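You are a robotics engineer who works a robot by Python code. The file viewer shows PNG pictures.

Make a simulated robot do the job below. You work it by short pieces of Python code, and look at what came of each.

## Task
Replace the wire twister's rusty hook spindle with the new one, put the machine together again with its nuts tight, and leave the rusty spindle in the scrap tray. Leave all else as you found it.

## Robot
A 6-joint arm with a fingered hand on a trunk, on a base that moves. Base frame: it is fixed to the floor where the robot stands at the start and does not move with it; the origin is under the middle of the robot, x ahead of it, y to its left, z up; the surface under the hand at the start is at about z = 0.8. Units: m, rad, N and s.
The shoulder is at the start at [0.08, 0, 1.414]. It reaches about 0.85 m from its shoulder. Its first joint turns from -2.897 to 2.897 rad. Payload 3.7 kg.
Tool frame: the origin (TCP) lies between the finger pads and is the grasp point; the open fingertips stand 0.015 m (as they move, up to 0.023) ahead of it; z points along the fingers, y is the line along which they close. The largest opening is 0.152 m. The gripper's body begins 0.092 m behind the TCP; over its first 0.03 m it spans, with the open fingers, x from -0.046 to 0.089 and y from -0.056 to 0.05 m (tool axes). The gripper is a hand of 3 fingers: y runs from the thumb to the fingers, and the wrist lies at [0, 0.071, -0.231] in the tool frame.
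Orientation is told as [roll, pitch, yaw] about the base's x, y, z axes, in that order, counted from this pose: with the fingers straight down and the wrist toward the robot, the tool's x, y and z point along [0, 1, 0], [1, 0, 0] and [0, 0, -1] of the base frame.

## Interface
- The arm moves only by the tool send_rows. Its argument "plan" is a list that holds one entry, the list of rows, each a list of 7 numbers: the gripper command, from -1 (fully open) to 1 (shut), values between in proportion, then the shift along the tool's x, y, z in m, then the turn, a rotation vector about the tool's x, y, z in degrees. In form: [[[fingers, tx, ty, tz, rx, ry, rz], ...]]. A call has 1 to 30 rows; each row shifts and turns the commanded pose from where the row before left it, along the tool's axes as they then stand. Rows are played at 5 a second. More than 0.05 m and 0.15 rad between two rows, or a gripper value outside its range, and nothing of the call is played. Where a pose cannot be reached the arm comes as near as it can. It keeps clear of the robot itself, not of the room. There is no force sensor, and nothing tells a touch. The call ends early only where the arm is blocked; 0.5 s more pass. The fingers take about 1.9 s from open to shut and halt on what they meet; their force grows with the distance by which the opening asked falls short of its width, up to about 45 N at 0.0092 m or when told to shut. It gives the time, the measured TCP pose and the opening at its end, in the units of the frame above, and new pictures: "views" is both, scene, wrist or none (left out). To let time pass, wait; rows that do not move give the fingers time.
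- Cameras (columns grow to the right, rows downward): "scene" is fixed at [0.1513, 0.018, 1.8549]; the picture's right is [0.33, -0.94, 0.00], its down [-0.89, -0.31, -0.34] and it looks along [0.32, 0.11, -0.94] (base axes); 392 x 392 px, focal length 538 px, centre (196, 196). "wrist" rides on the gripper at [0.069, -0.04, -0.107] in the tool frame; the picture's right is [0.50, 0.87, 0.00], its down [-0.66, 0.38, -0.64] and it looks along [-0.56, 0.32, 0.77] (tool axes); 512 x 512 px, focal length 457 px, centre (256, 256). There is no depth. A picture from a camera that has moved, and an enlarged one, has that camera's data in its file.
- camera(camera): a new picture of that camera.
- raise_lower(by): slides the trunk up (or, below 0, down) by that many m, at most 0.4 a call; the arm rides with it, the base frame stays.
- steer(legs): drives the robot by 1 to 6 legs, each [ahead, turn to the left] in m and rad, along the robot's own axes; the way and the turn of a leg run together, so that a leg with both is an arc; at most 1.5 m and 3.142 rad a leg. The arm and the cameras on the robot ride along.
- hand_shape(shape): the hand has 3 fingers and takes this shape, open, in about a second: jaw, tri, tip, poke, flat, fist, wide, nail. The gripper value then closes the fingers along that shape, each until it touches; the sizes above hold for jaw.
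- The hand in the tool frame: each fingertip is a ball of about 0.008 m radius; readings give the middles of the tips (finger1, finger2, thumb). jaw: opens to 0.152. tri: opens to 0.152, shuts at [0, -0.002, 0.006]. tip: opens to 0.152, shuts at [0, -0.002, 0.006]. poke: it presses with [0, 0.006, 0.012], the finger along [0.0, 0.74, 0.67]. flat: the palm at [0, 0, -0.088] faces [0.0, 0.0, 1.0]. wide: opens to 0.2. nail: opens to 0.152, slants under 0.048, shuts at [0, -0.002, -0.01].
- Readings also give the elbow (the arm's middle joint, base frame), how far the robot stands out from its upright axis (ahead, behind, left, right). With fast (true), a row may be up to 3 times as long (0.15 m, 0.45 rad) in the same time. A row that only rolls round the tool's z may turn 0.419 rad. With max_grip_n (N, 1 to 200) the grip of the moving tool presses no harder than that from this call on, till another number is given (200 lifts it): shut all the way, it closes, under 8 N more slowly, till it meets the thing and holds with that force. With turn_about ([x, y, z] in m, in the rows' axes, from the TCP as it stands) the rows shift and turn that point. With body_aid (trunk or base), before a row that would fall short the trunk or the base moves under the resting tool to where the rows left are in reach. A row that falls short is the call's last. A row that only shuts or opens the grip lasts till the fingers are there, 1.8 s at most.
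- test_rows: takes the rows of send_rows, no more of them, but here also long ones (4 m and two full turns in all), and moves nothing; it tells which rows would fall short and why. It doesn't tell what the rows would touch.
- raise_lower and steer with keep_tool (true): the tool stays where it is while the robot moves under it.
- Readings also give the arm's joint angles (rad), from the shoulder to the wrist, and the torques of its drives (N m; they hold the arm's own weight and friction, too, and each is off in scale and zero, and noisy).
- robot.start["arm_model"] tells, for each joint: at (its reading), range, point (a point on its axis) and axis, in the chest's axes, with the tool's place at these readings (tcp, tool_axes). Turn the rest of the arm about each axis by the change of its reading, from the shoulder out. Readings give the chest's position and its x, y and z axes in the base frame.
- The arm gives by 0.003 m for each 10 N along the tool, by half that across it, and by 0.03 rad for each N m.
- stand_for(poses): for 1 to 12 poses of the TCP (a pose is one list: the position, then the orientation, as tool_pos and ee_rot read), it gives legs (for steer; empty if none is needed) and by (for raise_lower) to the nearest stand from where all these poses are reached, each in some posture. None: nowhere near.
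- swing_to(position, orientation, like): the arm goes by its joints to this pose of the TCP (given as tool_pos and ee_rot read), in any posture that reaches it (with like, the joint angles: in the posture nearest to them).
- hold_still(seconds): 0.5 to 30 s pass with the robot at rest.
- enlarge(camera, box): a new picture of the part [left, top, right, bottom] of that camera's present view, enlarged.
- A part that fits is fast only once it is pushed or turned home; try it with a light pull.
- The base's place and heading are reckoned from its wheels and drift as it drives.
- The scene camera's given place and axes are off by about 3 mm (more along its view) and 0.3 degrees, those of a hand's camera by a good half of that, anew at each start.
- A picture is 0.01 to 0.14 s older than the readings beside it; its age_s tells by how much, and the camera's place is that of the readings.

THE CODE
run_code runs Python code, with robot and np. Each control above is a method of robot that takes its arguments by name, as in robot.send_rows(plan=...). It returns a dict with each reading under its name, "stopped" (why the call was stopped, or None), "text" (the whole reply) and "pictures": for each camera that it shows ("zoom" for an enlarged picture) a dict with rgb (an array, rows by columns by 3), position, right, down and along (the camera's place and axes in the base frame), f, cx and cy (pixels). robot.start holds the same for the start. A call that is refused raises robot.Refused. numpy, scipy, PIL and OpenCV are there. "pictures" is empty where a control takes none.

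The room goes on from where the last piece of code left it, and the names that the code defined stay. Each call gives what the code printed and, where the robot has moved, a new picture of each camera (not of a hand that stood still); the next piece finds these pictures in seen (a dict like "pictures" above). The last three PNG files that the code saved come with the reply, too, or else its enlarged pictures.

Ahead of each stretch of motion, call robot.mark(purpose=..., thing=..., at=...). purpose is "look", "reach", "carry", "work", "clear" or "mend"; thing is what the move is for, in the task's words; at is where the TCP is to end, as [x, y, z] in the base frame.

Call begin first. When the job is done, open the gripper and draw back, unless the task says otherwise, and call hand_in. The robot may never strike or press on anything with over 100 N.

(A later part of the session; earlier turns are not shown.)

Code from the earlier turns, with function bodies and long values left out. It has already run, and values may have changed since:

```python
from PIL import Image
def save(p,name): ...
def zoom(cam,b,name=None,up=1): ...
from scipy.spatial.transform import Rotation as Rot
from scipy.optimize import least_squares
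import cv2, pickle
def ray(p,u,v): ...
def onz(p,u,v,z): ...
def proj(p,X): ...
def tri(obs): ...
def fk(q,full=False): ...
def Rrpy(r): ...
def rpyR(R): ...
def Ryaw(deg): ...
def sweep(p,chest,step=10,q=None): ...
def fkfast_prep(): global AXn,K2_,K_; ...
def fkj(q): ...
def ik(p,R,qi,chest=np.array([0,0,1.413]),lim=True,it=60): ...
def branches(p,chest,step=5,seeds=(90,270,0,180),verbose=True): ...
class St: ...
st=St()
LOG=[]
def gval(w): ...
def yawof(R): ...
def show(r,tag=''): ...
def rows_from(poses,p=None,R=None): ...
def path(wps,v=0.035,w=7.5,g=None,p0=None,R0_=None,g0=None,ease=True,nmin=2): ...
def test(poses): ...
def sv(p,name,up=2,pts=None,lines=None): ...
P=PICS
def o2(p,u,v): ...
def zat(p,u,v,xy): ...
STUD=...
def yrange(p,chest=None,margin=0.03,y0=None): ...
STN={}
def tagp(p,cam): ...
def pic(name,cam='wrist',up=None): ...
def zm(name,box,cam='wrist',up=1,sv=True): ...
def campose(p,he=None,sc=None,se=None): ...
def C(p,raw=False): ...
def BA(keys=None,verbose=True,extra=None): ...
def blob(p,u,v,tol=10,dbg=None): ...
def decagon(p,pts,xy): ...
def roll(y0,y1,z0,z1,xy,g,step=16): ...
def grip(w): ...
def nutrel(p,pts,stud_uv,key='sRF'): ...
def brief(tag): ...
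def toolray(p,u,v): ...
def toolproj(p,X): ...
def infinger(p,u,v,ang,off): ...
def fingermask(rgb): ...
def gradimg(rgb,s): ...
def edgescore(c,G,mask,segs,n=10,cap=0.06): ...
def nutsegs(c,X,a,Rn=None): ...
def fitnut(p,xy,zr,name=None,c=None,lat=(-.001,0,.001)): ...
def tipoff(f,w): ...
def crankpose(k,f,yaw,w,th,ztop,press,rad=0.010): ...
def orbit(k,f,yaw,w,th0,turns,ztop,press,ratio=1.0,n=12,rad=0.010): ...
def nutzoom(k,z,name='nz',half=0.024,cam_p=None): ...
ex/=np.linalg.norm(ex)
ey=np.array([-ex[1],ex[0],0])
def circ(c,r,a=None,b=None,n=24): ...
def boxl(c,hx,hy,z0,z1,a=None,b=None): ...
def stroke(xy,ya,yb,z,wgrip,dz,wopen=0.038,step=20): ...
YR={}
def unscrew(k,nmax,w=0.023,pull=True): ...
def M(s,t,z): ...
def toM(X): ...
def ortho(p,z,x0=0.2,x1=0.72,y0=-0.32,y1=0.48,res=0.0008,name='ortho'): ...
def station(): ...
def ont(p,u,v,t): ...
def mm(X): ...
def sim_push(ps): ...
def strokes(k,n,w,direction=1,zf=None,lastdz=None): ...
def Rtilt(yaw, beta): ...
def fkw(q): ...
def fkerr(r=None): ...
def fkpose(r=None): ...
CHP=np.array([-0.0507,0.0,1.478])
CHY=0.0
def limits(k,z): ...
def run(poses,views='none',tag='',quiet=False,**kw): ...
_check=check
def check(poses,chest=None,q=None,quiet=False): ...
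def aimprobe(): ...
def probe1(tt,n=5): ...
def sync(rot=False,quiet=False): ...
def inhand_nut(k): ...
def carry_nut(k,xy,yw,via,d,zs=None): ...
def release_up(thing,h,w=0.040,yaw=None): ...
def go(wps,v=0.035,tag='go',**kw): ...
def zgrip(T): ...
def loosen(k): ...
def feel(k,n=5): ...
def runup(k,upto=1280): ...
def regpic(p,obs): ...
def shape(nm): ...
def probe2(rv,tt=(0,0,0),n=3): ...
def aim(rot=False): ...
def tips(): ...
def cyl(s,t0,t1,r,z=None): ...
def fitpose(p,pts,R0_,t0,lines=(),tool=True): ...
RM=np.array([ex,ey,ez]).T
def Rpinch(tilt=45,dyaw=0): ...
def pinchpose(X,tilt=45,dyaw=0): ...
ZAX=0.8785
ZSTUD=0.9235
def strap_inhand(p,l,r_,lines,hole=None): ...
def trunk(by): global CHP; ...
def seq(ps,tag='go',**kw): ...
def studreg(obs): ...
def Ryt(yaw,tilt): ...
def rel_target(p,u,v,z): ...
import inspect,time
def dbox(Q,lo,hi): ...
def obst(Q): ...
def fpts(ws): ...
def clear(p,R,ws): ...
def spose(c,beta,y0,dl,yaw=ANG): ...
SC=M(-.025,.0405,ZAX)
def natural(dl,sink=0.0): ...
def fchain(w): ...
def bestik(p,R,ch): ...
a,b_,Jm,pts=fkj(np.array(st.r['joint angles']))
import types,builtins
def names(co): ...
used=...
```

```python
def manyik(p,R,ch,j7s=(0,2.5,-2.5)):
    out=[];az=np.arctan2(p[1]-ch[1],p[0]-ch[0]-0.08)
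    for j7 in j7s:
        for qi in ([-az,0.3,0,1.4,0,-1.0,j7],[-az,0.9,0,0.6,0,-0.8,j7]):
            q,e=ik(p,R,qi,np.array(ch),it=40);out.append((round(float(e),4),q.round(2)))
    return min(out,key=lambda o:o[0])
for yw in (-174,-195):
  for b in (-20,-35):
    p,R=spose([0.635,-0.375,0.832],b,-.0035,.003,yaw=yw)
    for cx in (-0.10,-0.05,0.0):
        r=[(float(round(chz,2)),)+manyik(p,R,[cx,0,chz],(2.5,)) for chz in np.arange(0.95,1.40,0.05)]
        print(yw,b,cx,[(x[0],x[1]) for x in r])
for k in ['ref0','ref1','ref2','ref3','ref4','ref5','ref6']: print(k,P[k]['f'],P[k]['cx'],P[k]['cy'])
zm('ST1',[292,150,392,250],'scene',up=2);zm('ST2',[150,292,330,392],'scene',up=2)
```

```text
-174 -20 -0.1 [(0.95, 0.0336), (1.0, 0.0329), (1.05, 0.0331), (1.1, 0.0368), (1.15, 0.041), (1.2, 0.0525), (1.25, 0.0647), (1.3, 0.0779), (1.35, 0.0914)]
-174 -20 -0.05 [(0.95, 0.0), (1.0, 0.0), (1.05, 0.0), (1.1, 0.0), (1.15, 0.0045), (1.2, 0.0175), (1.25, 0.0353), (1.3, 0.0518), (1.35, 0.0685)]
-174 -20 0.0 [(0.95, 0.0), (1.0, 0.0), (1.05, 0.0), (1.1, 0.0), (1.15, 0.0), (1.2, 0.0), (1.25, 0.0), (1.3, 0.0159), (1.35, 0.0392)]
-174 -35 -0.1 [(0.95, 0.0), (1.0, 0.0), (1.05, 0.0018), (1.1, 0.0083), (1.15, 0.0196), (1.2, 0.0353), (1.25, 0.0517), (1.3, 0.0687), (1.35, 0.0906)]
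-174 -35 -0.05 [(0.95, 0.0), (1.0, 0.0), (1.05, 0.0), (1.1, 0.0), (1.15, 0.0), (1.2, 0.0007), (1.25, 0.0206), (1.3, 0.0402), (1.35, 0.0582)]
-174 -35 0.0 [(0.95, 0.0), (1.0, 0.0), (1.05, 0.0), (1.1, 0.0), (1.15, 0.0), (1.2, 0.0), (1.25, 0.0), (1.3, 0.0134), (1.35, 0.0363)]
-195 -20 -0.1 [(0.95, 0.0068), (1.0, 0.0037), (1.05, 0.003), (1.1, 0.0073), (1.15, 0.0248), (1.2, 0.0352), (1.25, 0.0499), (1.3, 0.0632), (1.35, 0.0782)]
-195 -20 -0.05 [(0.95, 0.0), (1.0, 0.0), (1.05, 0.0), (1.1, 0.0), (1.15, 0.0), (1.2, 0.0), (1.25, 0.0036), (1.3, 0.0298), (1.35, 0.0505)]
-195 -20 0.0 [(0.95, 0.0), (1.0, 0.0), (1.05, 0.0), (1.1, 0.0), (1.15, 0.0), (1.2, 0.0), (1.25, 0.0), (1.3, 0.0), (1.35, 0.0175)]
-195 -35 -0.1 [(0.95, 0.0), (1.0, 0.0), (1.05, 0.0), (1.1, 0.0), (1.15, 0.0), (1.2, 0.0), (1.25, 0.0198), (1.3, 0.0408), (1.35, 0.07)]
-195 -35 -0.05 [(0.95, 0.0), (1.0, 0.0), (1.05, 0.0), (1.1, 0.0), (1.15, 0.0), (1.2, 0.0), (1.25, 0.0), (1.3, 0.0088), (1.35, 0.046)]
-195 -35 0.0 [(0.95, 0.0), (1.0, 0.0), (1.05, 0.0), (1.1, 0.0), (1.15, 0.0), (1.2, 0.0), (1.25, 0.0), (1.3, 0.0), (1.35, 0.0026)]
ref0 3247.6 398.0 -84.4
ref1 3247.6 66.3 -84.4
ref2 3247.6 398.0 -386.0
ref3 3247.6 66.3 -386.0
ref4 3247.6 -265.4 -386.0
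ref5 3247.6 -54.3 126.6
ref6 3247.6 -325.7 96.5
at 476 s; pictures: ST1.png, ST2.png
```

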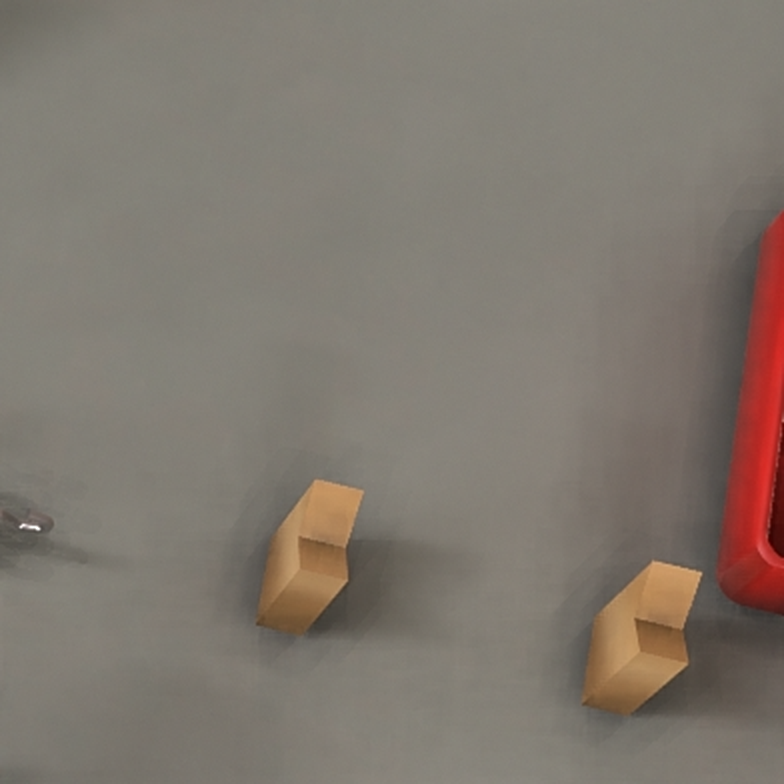

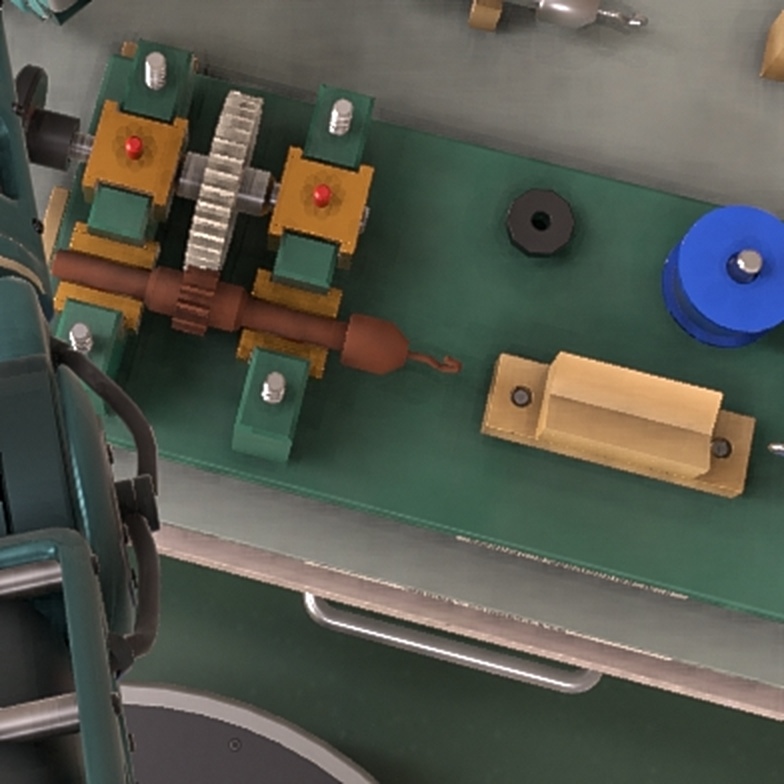

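```python
sync(True)
BETA=55
pg,Rg=spose(SC+[0,0,.004],BETA,-.0035,.003)
x0=st.p.copy()
wps=[(x0+[0,0,0.03],180),((0.43,0.18,0.96),Rtilt(130,8)),((0.36,0.11,0.985),Rtilt(60,30)),(pg+[0,0,0.055]-ex*0.010,Rg),(pg+[0,0,0.018]-ex*0.008,Rg),(pg,Rg)]
ps=path(wps,v=0.035);print(len(ps));check(ps)
for i in range(0,len(ps),3):
    qq=check(ps[:i+1],quiet=True)[2];print(i,qq.round(2))
rows=rows_from(ps[::2]+[ps[-1]]);print(robot.test_rows(plan=[rows])['text'])
```

```text
sync [-0.2  0.3  0.3] [0. 0. 0.]
28
  row 14 short 0.0132 [-0.3   0.18  0.    1.81 -0.31 -2.01 -1.23]
  row 15 short 0.024 [-0.26  0.14  0.    1.86 -0.26 -2.01 -1.13]
  row 16 short 0.0324 [-0.23  0.1   0.    1.91 -0.2  -2.01 -1.01]
  row 17 short 0.0355 [-0.2   0.06  0.    1.96 -0.15 -2.01 -0.9 ]
  row 18 short 0.0216 [-0.19 -0.01  0.    2.02 -0.11 -2.01 -0.77]
  row 19 short 0.0025 [-0.19 -0.09  0.    2.08 -0.08 -2.01 -0.64]
  check: n 28 worst 0.0355 margin 0.0 max dq 0.19 end q [-0.4  -0.36  0.    1.81 -0.09 -1.2   0.34]
0 [-0.54  0.44  0.    0.91 -0.49 -0.79 -2.35]
3 [-0.55  0.42  0.    1.18 -0.51 -1.2  -2.16]
6 [-0.52  0.41  0.    1.34 -0.55 -1.54 -1.93]
9 [-0.46  0.35  0.    1.49 -0.5  -1.78 -1.69]
12 [-0.36  0.25  0.    1.69 -0.4  -1.96 -1.43]
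15 [-0.26  0.14  0.    1.86 -0.26 -2.01 -1.13]
18 [-0.19 -0.01  0.    2.02 -0.11 -2.01 -0.77]
21 [-0.2  -0.24  0.    2.15 -0.03 -1.84 -0.36]
24 [-0.34 -0.4   0.    2.1  -0.05 -1.5   0.15]
27 [-0.4  -0.36  0.    1.81 -0.09 -1.2   0.34]
would fall short: row 8, 9, 10, 11, 13, 14, 15 (row 8: joint 5 at its end (1 is at the shoulder); short by 0.01 m and 0.105 rad; another posture of the arm reaches the last pose; with body_aid the robot looks for a place from which the rows are in reach)
fingertips at the last pose, as now bent (base frame): [[0.337, 0.092, 0.893], [0.34, 0.061, 0.894], [0.324, 0.075, 0.87]]
at 476 s; pictures: scene, wrist
```

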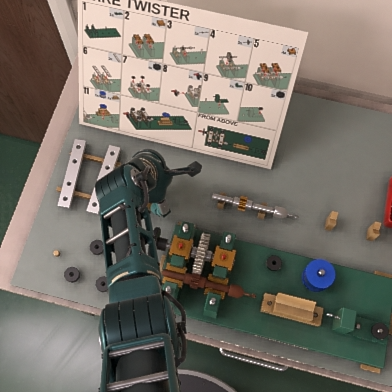

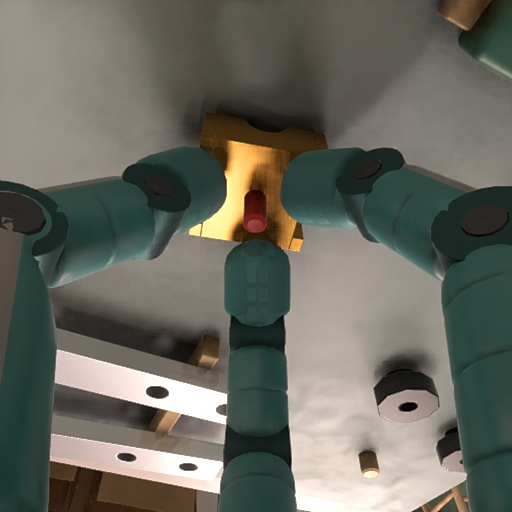

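```python
x0=st.p.copy()
w1=[(x0+[0,0,0.025],180,gval(0.026)),((0.462,0.195,0.95),Ryt(150,10),gval(0.036))]
ps1=path(w1,v=0.03);qq=check(ps1)[2]
ch2=CHP+[-0.035,0,0];p1=ps1[-1][0]+[-0.035,0,0]
WO=0.047
hov=pg+[0,0,0.040]-ex*0.012
w2=[((0.385,0.15,0.975),Ryt(90,34),gval(WO)),((0.335,0.095,0.965),Ryt(30,50)),(hov,Rg)]
ps2=path(w2,v=0.035,p0=p1,R0_=ps1[-1][1],g0=ps1[-1][2])
for i in range(0,len(ps2),2):
    print(i,check(ps2[:i+1],chest=ch2,q=qq,quiet=True)[2].round(2),ps2[i][0].round(3),min(clear(ps2[i][0],ps2[i][1],(WO,)*3).values()))
check(ps2,chest=ch2,q=qq)
for (h,bk) in ((.040,.012),(.03,.010),(.018,.008),(.010,.005),(.004,.002),(0,0)):
    p=pg+[0,0,h]-ex*bk;th=Rg@fchain(WO)[2][0]+p;Q=mm(th)
    print(h,bk,{k:float(v) for k,v in clear(p,Rg,(WO,)*3).items() if v<8},'thumb-pinion',round(np.hypot(Q[0]+25,Q[2]-878.5)-24.7,1))
```

```text
check: n 7 worst 0.0 margin 0.672 max dq 0.15 end q [-0.6   0.31  0.    1.4  -0.73 -1.28 -1.92]
0 [-0.6   0.3   0.    1.43 -0.75 -1.3  -1.87] [0.425 0.193 0.952] 45.4
2 [-0.62  0.24  0.    1.52 -0.8  -1.41 -1.64] [0.416 0.184 0.961] 44.0
4 [-0.63  0.19  0.    1.6  -0.85 -1.53 -1.41] [0.407 0.174 0.968] 37.2
6 [-0.65  0.15  0.    1.65 -0.87 -1.64 -1.17] [0.397 0.163 0.973] 36.5
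8 [-0.67  0.12  0.    1.69 -0.87 -1.75 -0.92] [0.387 0.152 0.975] 39.9
10 [-0.65  0.06  0.    1.77 -0.78 -1.8  -0.71] [0.376 0.14  0.975] 39.8
12 [-0.61 -0.01  0.    1.85 -0.66 -1.82 -0.49] [0.364 0.127 0.973] 34.3
14 [-0.57 -0.08  0.    1.92 -0.53 -1.8  -0.27] [0.352 0.113 0.971] 33.7
16 [-0.53 -0.16  0.    1.97 -0.4  -1.75 -0.05] [0.34  0.101 0.967] 29.3
18 [-0.46 -0.23  0.    2.   -0.26 -1.63  0.13] [0.33  0.089 0.959] 25.2
20 [-0.37 -0.31  0.    1.96 -0.11 -1.42  0.25] [0.321 0.079 0.937] 19.8
  check: n 22 worst 0.0 margin 0.185 max dq 0.13 end q [-0.35 -0.32  0.    1.94 -0.07 -1.36  0.27]
0.04 0.012 {} thumb-pinion 13.4
0.03 0.01 {} thumb-pinion 7.0
0.018 0.008 {} thumb-pinion 3.1
0.01 0.005 {} thumb-pinion 1.7
0.004 0.002 {'cpill': 4.7} thumb-pinion 1.8
0 0 {'cpill': 0.4} thumb-pinion 2.8
at 476 s; pictures: none, as the robot has not moved
```

```python
robot.mark(purpose='clear',thing='right upper bearing half of the spindle',at=list(ps1[-1][0]))
seq(ps1,'up')
a0,_=aim()
robot.mark(purpose='reach',thing='rusty hook spindle',at=list(pg))
r=robot.steer(legs=[[-0.035,0]]);st.r=r;print(r['stopped'],r['chest position'],r['robot x, y, heading'],r['chest axes'])
LOG.append(('steer',{k:v for k,v in r.items() if k not in('pictures','text')},st.p.copy(),st.R.copy(),st.g))
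sync(True);a1,_=aim();print(a1-a0)
print(CHY,fkerr())
```

```text
check: n 7 worst 0.0 margin 0.672 max dq 0.15 end q [-0.6   0.31  0.    1.4  -0.73 -1.28 -1.92]
up t 477.7 fk [-2.4 -1.4  1.2] [0.2 0.1 0.2] rd [-2.3 -2.4 -0.6] gap 0.0353 tq [0.35, 10.89, -0.41, 4.57, -0.46, 0.39, -0.13] ch 1.4768
None [-0.0907, -0.0005, 1.4772] [-0.0896, -0.0006, -0.008] [[1.0, 0.0001, 0.0028], [-0.0001, 1.0, 0.0], [-0.0028, 0.0, 1.0]]
   sync [-37.1   0.1   0.8] [0.07 0.18 0.27]
[-0.0371  0.0002  0.001 ]
0.0 (array([34.7, -1.6,  0.2]), array([-0.,  0., -0.]))
at 479 s; pictures: scene, wrist
```

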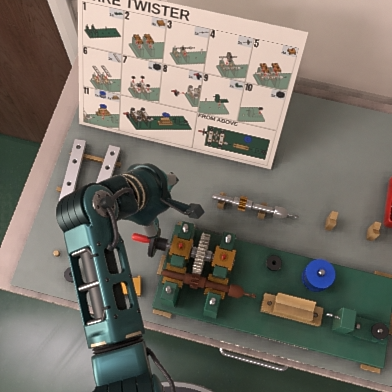

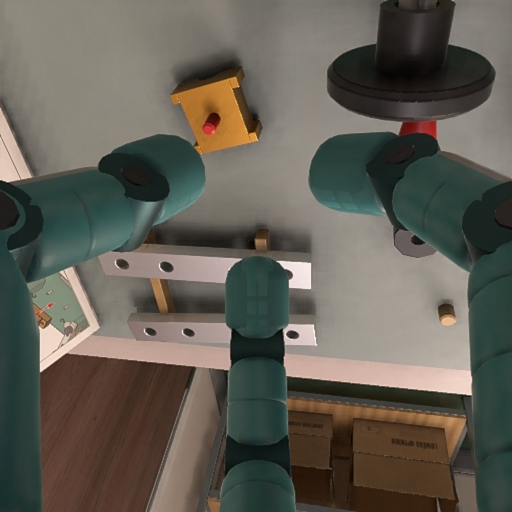

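```python
CHP=CHP+[-0.0371,0.0002,0];YR.clear()
w2=[((0.385,0.15,0.975),Ryt(90,34),gval(WO)),((0.335,0.095,0.965),Ryt(30,50)),(hov,Rg)]
go(w2,v=0.035)
print(st.r['chest position'],st.r['chest axes'],st.r['robot x, y, heading']);sync(True);print(fkerr());tips()
p=pic('N1');c=C(p,raw=True)
L=cyl(-.025,.023,.059,.0095)+cyl(-.025,.034,.048,.0145)+cyl(-.025,.102,-.022,.006)
for t in (0,.08):
    L+=boxl(M(0,t,0),.010,.012,.8785,.894)[1:2]+boxl(M(-.0575,t,0),.0175,.012,.8785,.894)[1:2]
sv(c,'t1',2,lines=L,pts=[[*STUD[k],ZSTUD] for k in STUD])
```

```text
check: n 22 worst 0.0 margin 0.188 max dq 0.13 end q [-0.34 -0.32  0.    1.94 -0.07 -1.37  0.26]
go t 483.9 fk [-2.2 -1.3  0.8] [ 0.1 -0.1 -0.1] rd [ 0.  -1.7 -0.4] gap 0.0457 tq [-0.37, 1.16, -0.96, 4.75, 0.08, 0.46, -0.14] ch 1.4766
[-0.0862, 0.0007, 1.4766] [[1.0, 0.0001, 0.0002], [-0.0001, 1.0, 0.0], [-0.0002, 0.0, 1.0]] [-0.0894, -0.0006, -0.008]
   sync [0.2 0.2 0.2] [-0.02 -0.02  0.04]
(array([-2.4, -1.5,  0.5]), array([ 0.2, -0.1, -0.2]))
   tips rho [31.4 31.3 31. ] ang [ 31. 149. -90.] z [6.  5.9 6.1]
at 484 s; pictures: scene, wrist, t1.png
```

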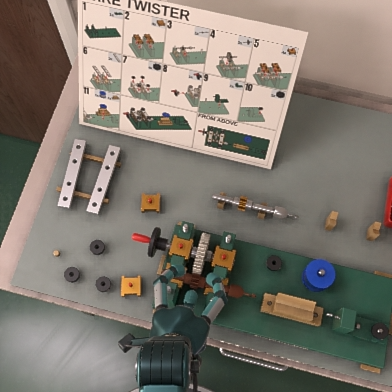

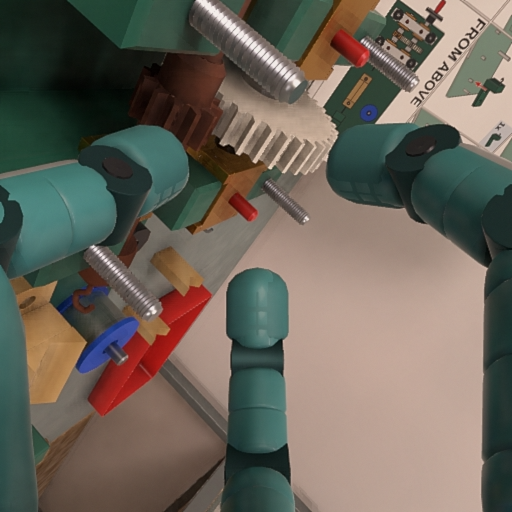

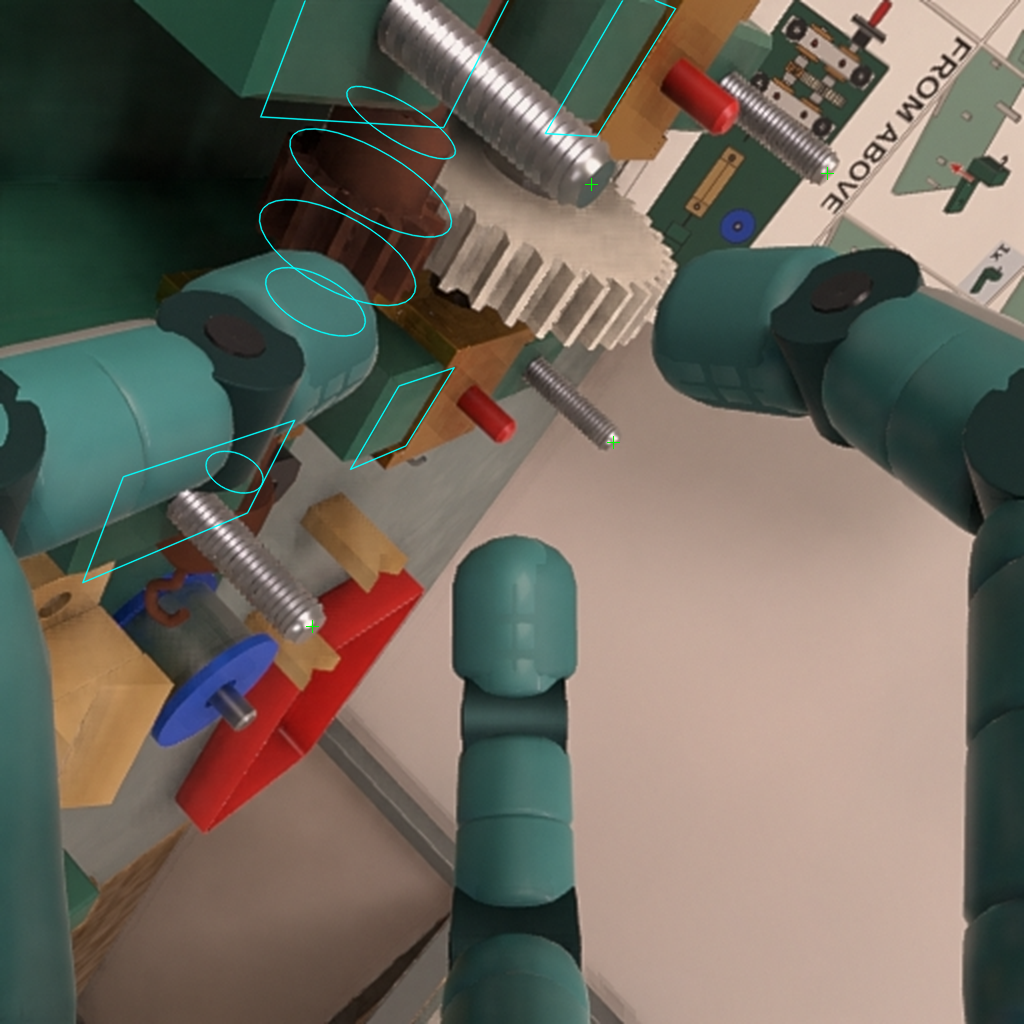

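```python
def studsheet(name,keys=('LN','RN','LF','RF'),half=22,pts=None):
    c=C(pic('_w'),raw=True);ims=[];Z={}
    pts={k:np.array([*STUD[k],ZSTUD]) for k in keys} if pts is None else pts
    for k,X in pts.items():
        u=proj(c,X);x0=int(np.clip(u[0]-half,0,512-2*half));y0=int(np.clip(u[1]-half,0,512-2*half))
        z=zm(name+k,[x0,y0,x0+2*half,y0+2*half],sv=False);Z[k]=z
        im=z['rgb'].copy();uu=proj(C(z,raw=True),circ(X,0.0028,n=36))-0.5
        cv2.polylines(im,[(uu*16).astype(np.int32)],True,(0,255,0),1,cv2.LINE_AA,4);cv2.putText(im,k,(5,20),0,0.7,(255,255,0),2);ims.append(im)
    while len(ims)%2: ims.append(np.zeros_like(ims[0]))
    Image.fromarray(np.vstack([np.hstack(ims[i:i+2]) for i in range(0,len(ims),2)])).save(name+'.png');return Z
Z=studsheet('N2')
```

```text
at 484 s; pictures: N2.png
```

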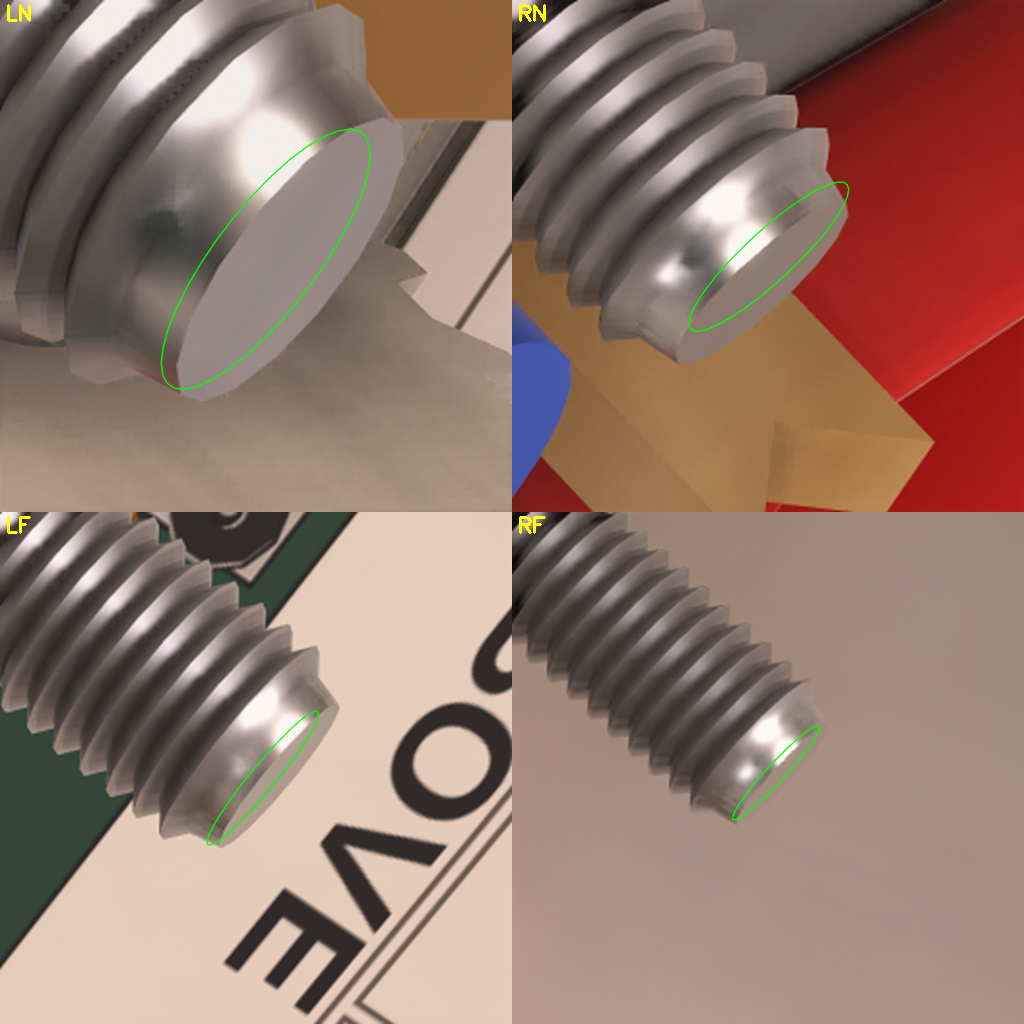

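```python
def truepose(obs,rw=0.02):
    """obs: (picture, world point, u, v) from one station. returns true TCP pose"""
    tp,tR=STN[obs[0][0]['stn']]
    def f(x):
        res=[]
        for pp,X,u,v in obs:
            o,d=toolray(pp,u,v);Rr=Rot.from_rotvec(x[3:]).as_matrix()@tR
            o=tp+x[:3]+Rr@o;d=Rr@d/np.linalg.norm(d);res+=list(np.cross(np.array(X)-o,d)*1000)
        return np.r_[res,x[3:]*1000*rw*3,x[:3]*1000*0.05]
    s=least_squares(f,np.zeros(6));T_=tp+s.x[:3];Rr=Rot.from_rotvec(s.x[3:]).as_matrix()@tR
    print('true-aim (s,t,z) mm',((T_-st.p)@RM*1000).round(1),'rot deg',(np.degrees(Rot.from_matrix(Rr@st.R.T).as_rotvec())@RM).round(2),'true-stn',(s.x[:3]@RM*1000).round(1),'res',np.abs(s.fun[:-6]).max().round(2))
    return T_,Rr
SP=lambda k:np.array([*STUD[k],ZSTUD])
Tt,Rt=truepose([(Z['LN'],SP('LN'),291,259),(Z['RN'],SP('RN'),250,279),(Z['LF'],SP('LF'),275,265),(Z['RF'],SP('RF'),267,260)])
OFF=Tt-st.p
z=zm('SM7',[165,245,235,315],'scene',up=2)
pts=[Tt+Rt@ch[0] for ch in fchain(WO)]
sv(C(z),'t1',2,lines=[circ(x,0.0102) for x in pts]+cyl(-.025,.034,.048,.0145))
```

```text
true-aim (s,t,z) mm [-1.2 -1.7 -0.3] rot deg [ 0.12 -0.21 -0.19] true-stn [ 1.1 -0.5 -0.6] res 0.13
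at 484 s; pictures: SM7.png, t1.png
```

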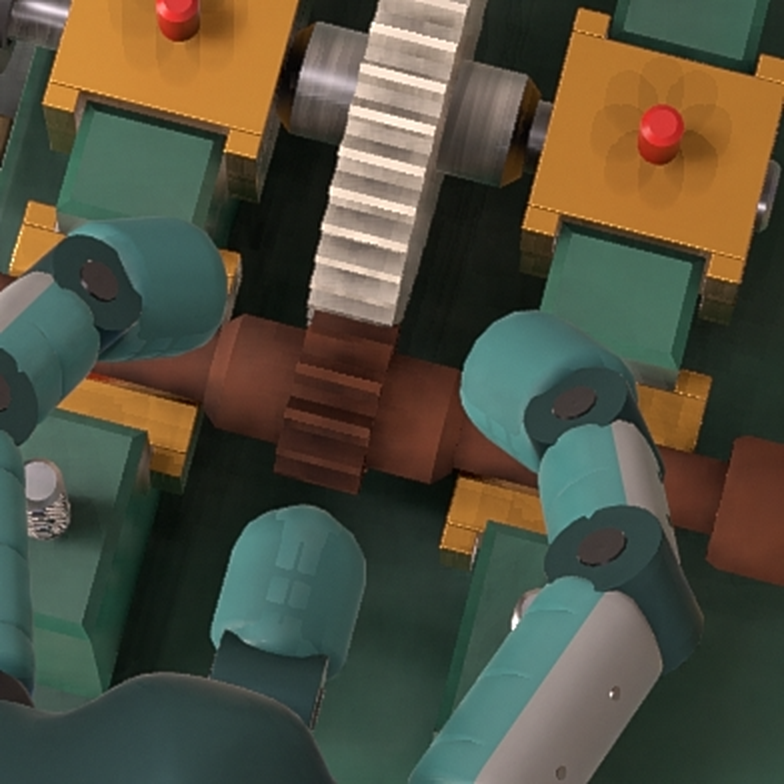

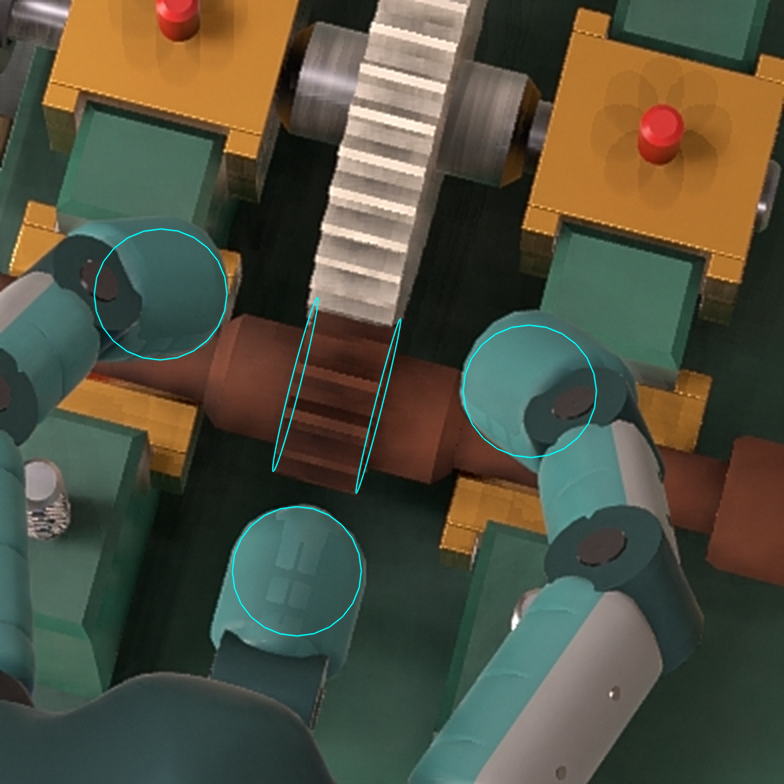

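```python
pg,Rg=spose(SC+[0,0,.005],BETA,-.0035,.004)
for (h,bk) in ((.018,.007),(.010,.0045),(.004,.002),(0,0)):
    p=pg+[0,0,h]-ex*bk;Q=mm(Rg@fchain(WO)[2][0]+p)
    print(h,bk,{k:float(v) for k,v in clear(p,Rg,(WO,)*3).items() if v<8},'thumb-pinion',round(np.hypot(Q[0]+25,Q[2]-878.5)-24.7,1))
robot.mark(purpose='reach',thing='rusty hook spindle',at=list(pg))
pa=pg-OFF
go([(pa+[0,0,.018]-ex*.007,Rg),(pa+[0,0,.008]-ex*.004,Rg),(pa,Rg)],v=0.011)
sync();Z=studsheet('N3',keys=('LN','RN','LF','RF'))
z=zm('SM8',[165,245,235,315],'scene',up=2)
```

```text
0.018 0.007 {} thumb-pinion 3.0
0.01 0.0045 {} thumb-pinion 1.6
0.004 0.002 {'cpill': 6.4} thumb-pinion 1.7
0 0 {'cpill': 2.1} thumb-pinion 2.4
  check: n 5 worst 0.0 margin 0.652 max dq 0.05 end q [-0.34 -0.26  0.    1.75 -0.07 -1.23  0.27]
go t 485.2 fk [-2.9 -1.8 -0.4] [0.  0.  0.1] rd [-0.6 -1.9 -1.6] gap 0.0457 tq [-0.31, 2.58, -0.04, 4.9, 0.08, 0.44, -0.14] ch 1.4766
   sync [-0.   0.  -0.2]
at 485 s; pictures: scene, wrist, N3.png, SM8.png
```

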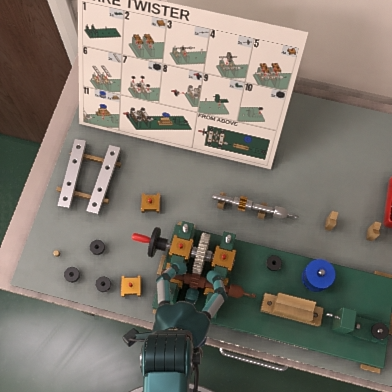

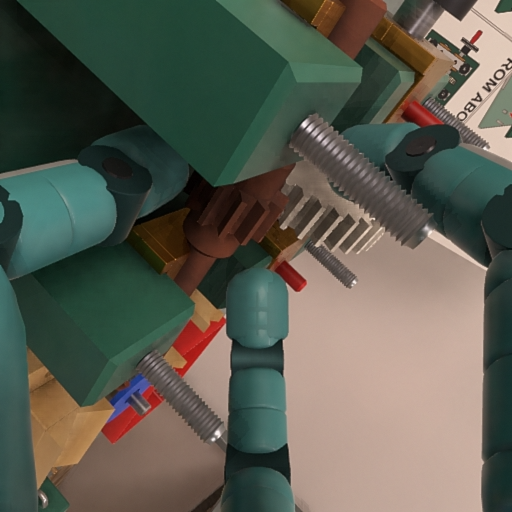

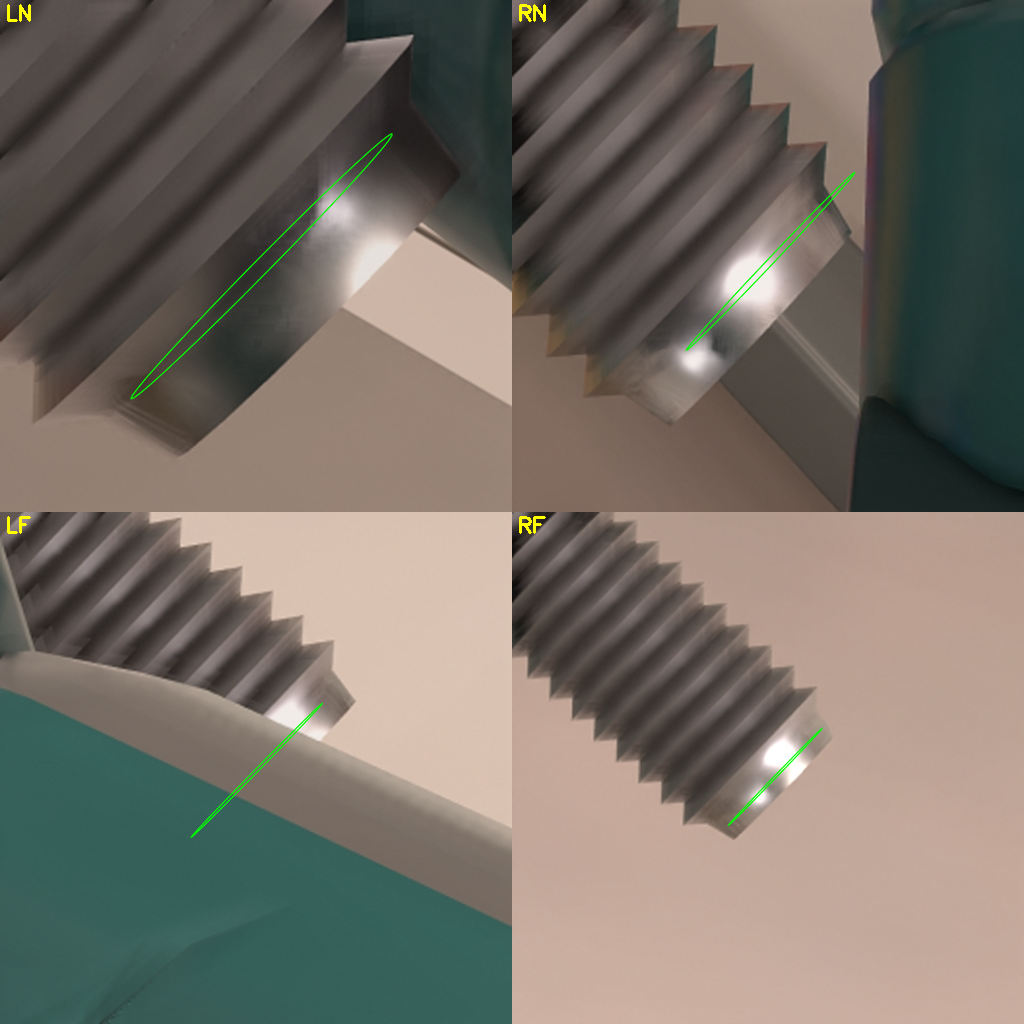

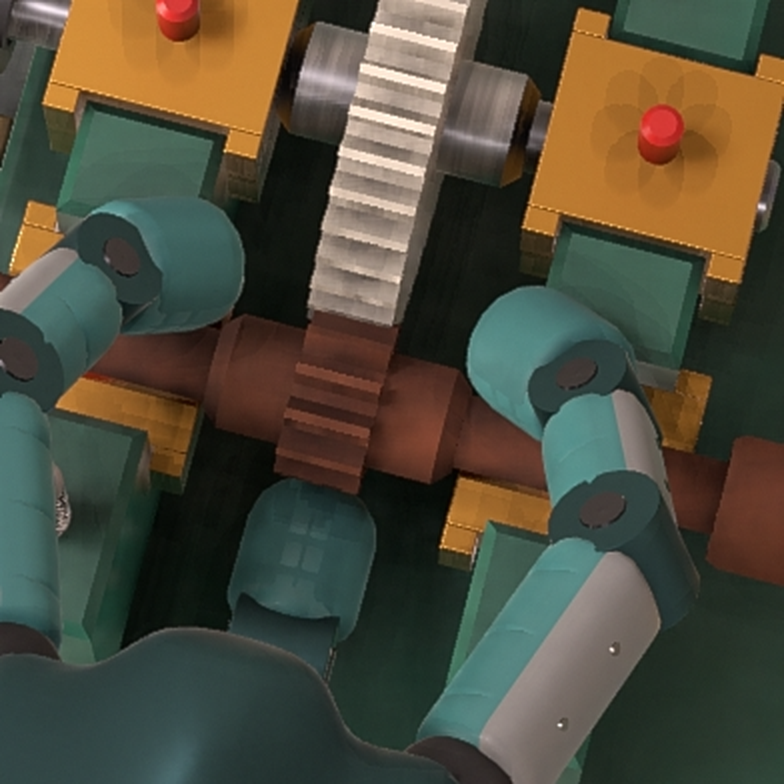

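```python
Tt,Rt=truepose([(Z['LN'],SP('LN'),321,315),(Z['RN'],SP('RN'),249,329),(Z['RF'],SP('RF'),271,276)])
print('true-goal',((Tt-pg)@RM*1000).round(1));print(clear(Tt,Rt,(WO,)*3));print('axis in tool',(Rt.T@(SC-Tt)*1000).round(1))
for ch in fchain(WO): print(mm(Tt+Rt@ch[0]))
print(st.r['fingertips'])
```

```text
true-aim (s,t,z) mm [-0.4 -2.3 -1.2] rot deg [ 0.04 -0.14 -0.06] true-stn [ 2.3 -0.9 -0.8] res 0.07
true-goal [ 0.8 -0.6 -1.1]
{'cpill': np.float64(0.8), 'npill': np.float64(14.8), 'fpill': np.float64(46.1), 'stud': np.float64(8.3), 'low': np.float64(11.8), 'fcap': np.float64(12.6), 'gear': np.float64(11.7), 'plate': np.float64(19.9)}
axis in tool [ 0.6 -7.2 11.1]
[-15.8  69.2 901.5]
[-15.8  10.6 901.5]
[-44.8  40.  859.9]
[[0.0268, 0.0173, 0.0051], [-0.0272, 0.0156, 0.0059], [0.0001, -0.0312, 0.0058]]
at 485 s; pictures: none, as the robot has not moved
```

```python
ps=[(st.p.copy(),st.R.copy(),gval(w)) for w in (0.042,0.038,0.034,0.029)]
run(ps,tag='grip',quiet=True,max_grip_n=22);brief('grip');print(st.r['fingertips'])
z=zm('SM9',[165,245,235,315],'scene',up=2);zm('N4',[130,110,390,370],up=2)
```

```text
grip t 487.0 fk [-2.8 -1.7  0.6] [-0.   0.   0.1] rd [-0.4 -2.7 -1.2] gap 0.0283 tq [-0.64, 2.8, -0.46, 5.48, -0.03, 0.7, -0.1] ch 1.4767
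[[0.0116, 0.0073, 0.0032], [-0.0126, 0.007, 0.0033], [0.0002, -0.024, 0.006]]
at 487 s; pictures: scene, wrist, SM9.png, N4.png
```

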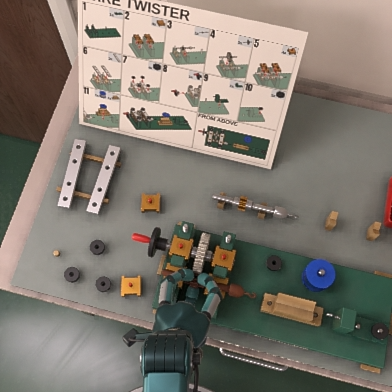

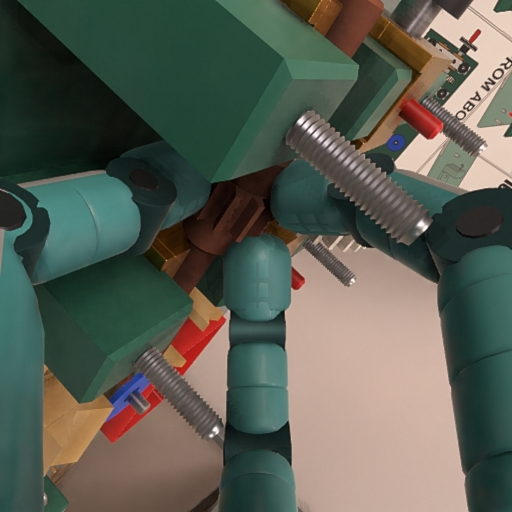

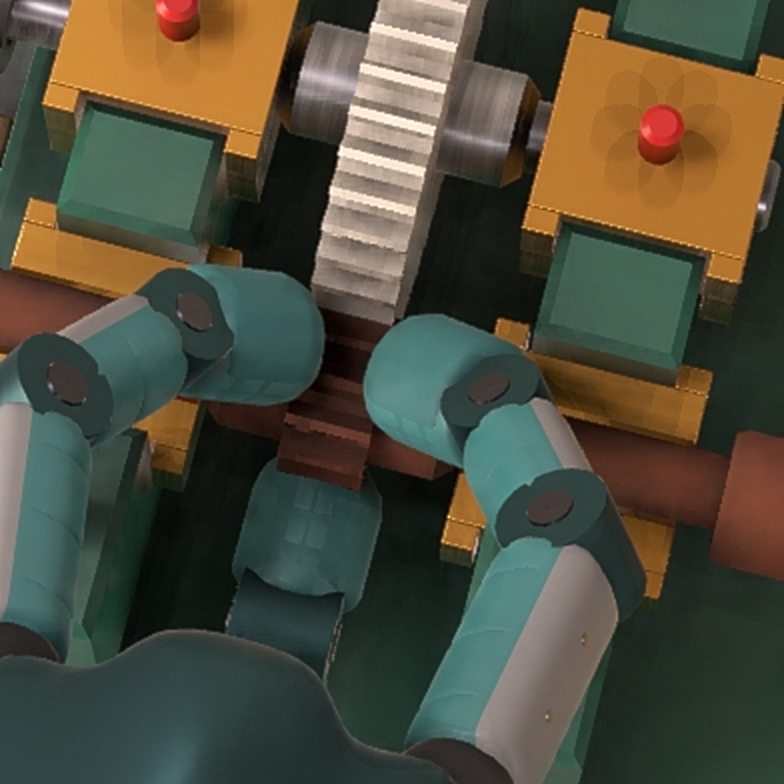

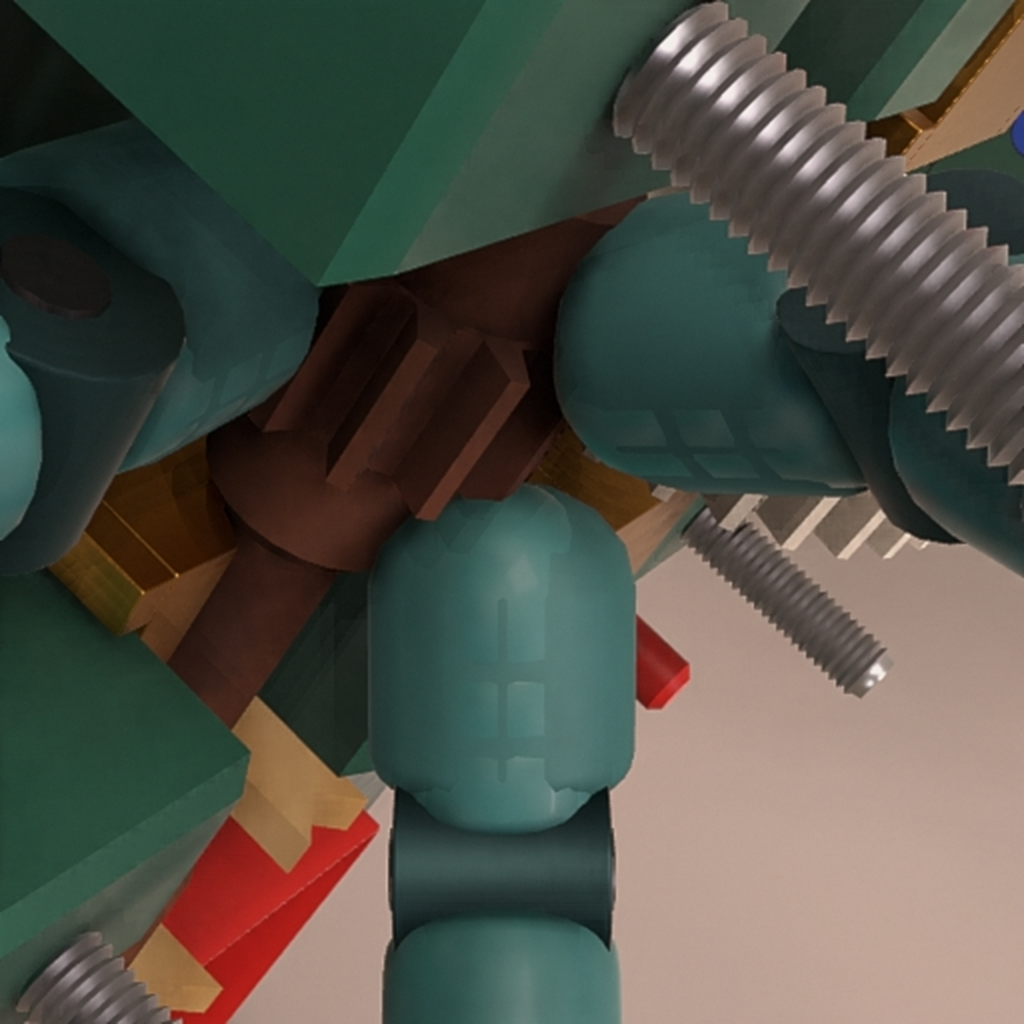

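```python
Z=studsheet('N5',keys=('LN','RN','LF','RF'))
p=pic('N6');c=C(p,raw=True);c['position']=c['position']+RM@np.array([2.3,-.9,-.8])/1000
def spl(c0,ax,cam):
    """outline of the spindle: c0 pinion centre, ax unit axis toward its plain end"""
    a=np.cross(ax,[0,0,1.]);a/=np.linalg.norm(a);b=np.cross(ax,a);L=[]
    for t0,t1,r in ((.061,.021,.006),(.018,-.018,.0095),(.007,-.007,.0145),(-.021,-.063,.006),(-.064,-.078,.012)):
        for t in(t0,t1): L.append(circ(c0+ax*t,r,a,b,36))
        v=np.array(cam['position'])-c0;v-=ax*(v@ax);D=np.linalg.norm(v);v/=D;n=np.cross(ax,v)
        for sg in(1,-1):
            o=r*(v*r/D+sg*n*np.sqrt(1-(r/D)**2));L.append(np.array([c0+ax*t0+o,c0+ax*t1+o]))
    return L
p2=dict(c);p2['rgb']=(255*(p['rgb']/255.)**0.6).astype(np.uint8)
sv(p2,'t1',2,lines=spl(M(-.025,.041,ZAX),ey,c),pts=[SP(k) for k in STUD])
```

```text
at 487 s; pictures: N5.png, t1.png
```

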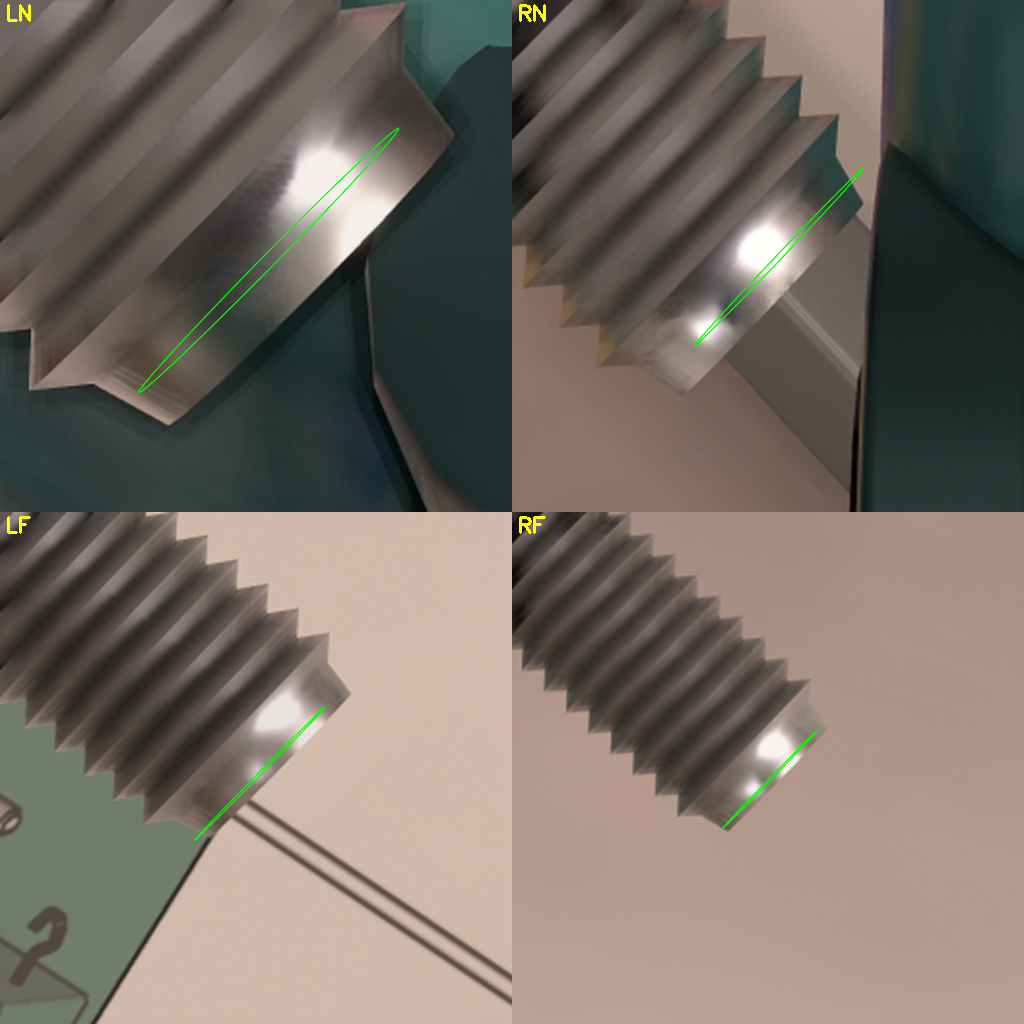

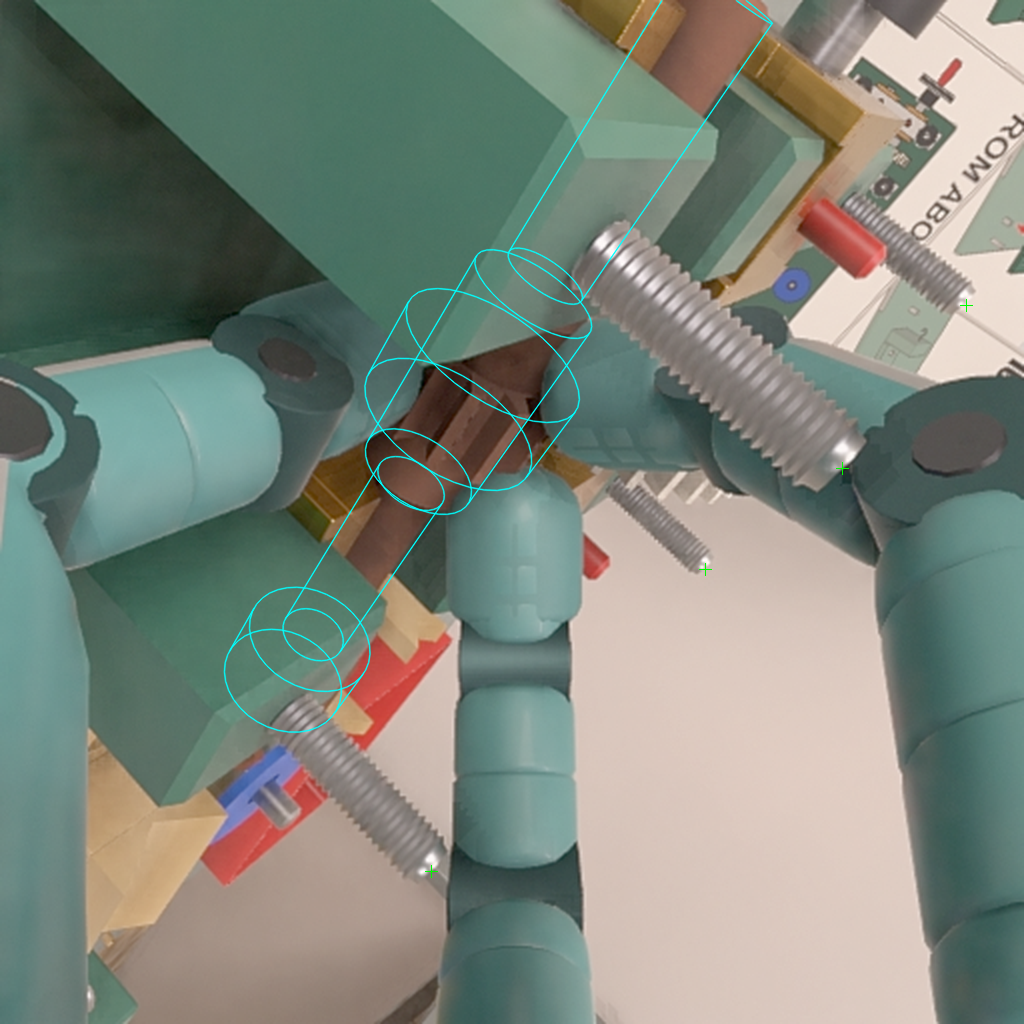

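```python
Tt,Rt=truepose([(Z['LN'],SP('LN'),313,280),(Z['RN'],SP('RN'),261,299),(Z['LF'],SP('LF'),281,254),(Z['RF'],SP('RF'),265,266)])
print('axis in tool',(Rt.T@(M(-.025,.041,ZAX)-Tt)*1000).round(1))
sync()
SPG=(st.p.copy(),st.R.copy())
robot.mark(purpose='carry',thing='rusty hook spindle',at=[0.635,-0.375,0.84])
ps=path([(st.p+[0,0,0.011],None)],v=0.003,ease=False)
run(ps,tag='lift',quiet=True);brief('lift');print(st.r['fingertips'])
p=pic('N7');c=C(p,raw=True);c['position']=c['position']+RM@np.array([2.3,-.9,-.8])/1000
p2=dict(c);p2['rgb']=(255*(p['rgb']/255.)**0.6).astype(np.uint8)
sv(p2,'t1',2,lines=spl(M(-.025,.041,ZAX+0.009),ey,c),pts=[SP(k) for k in STUD])
z=zm('SM10',[155,225,275,345],'scene',up=2)
```

```text
true-aim (s,t,z) mm [-1.  -2.1 -0.2] rot deg [ 0.   -0.16 -0.06] true-stn [ 1.6 -0.8 -0.5] res 0.14
axis in tool [ 0.8 -7.8 12.2]
   sync [-0.  0. -0.] 
lift t 488.3 fk [-4.1 -1.9 -0.6] [-0.   0.3 -0.1] rd [-4.7 -1.8 -2.8] gap 0.0275 tq [-0.26, 5.37, -0.22, 6.4, -0.29, 1.58, -0.1] ch 1.4767
[[0.0193, 0.011, 0.006], [-0.0207, 0.011, 0.0064], [-0.0005, -0.0237, 0.0072]]
at 488 s; pictures: scene, wrist, t1.png, SM10.png
```

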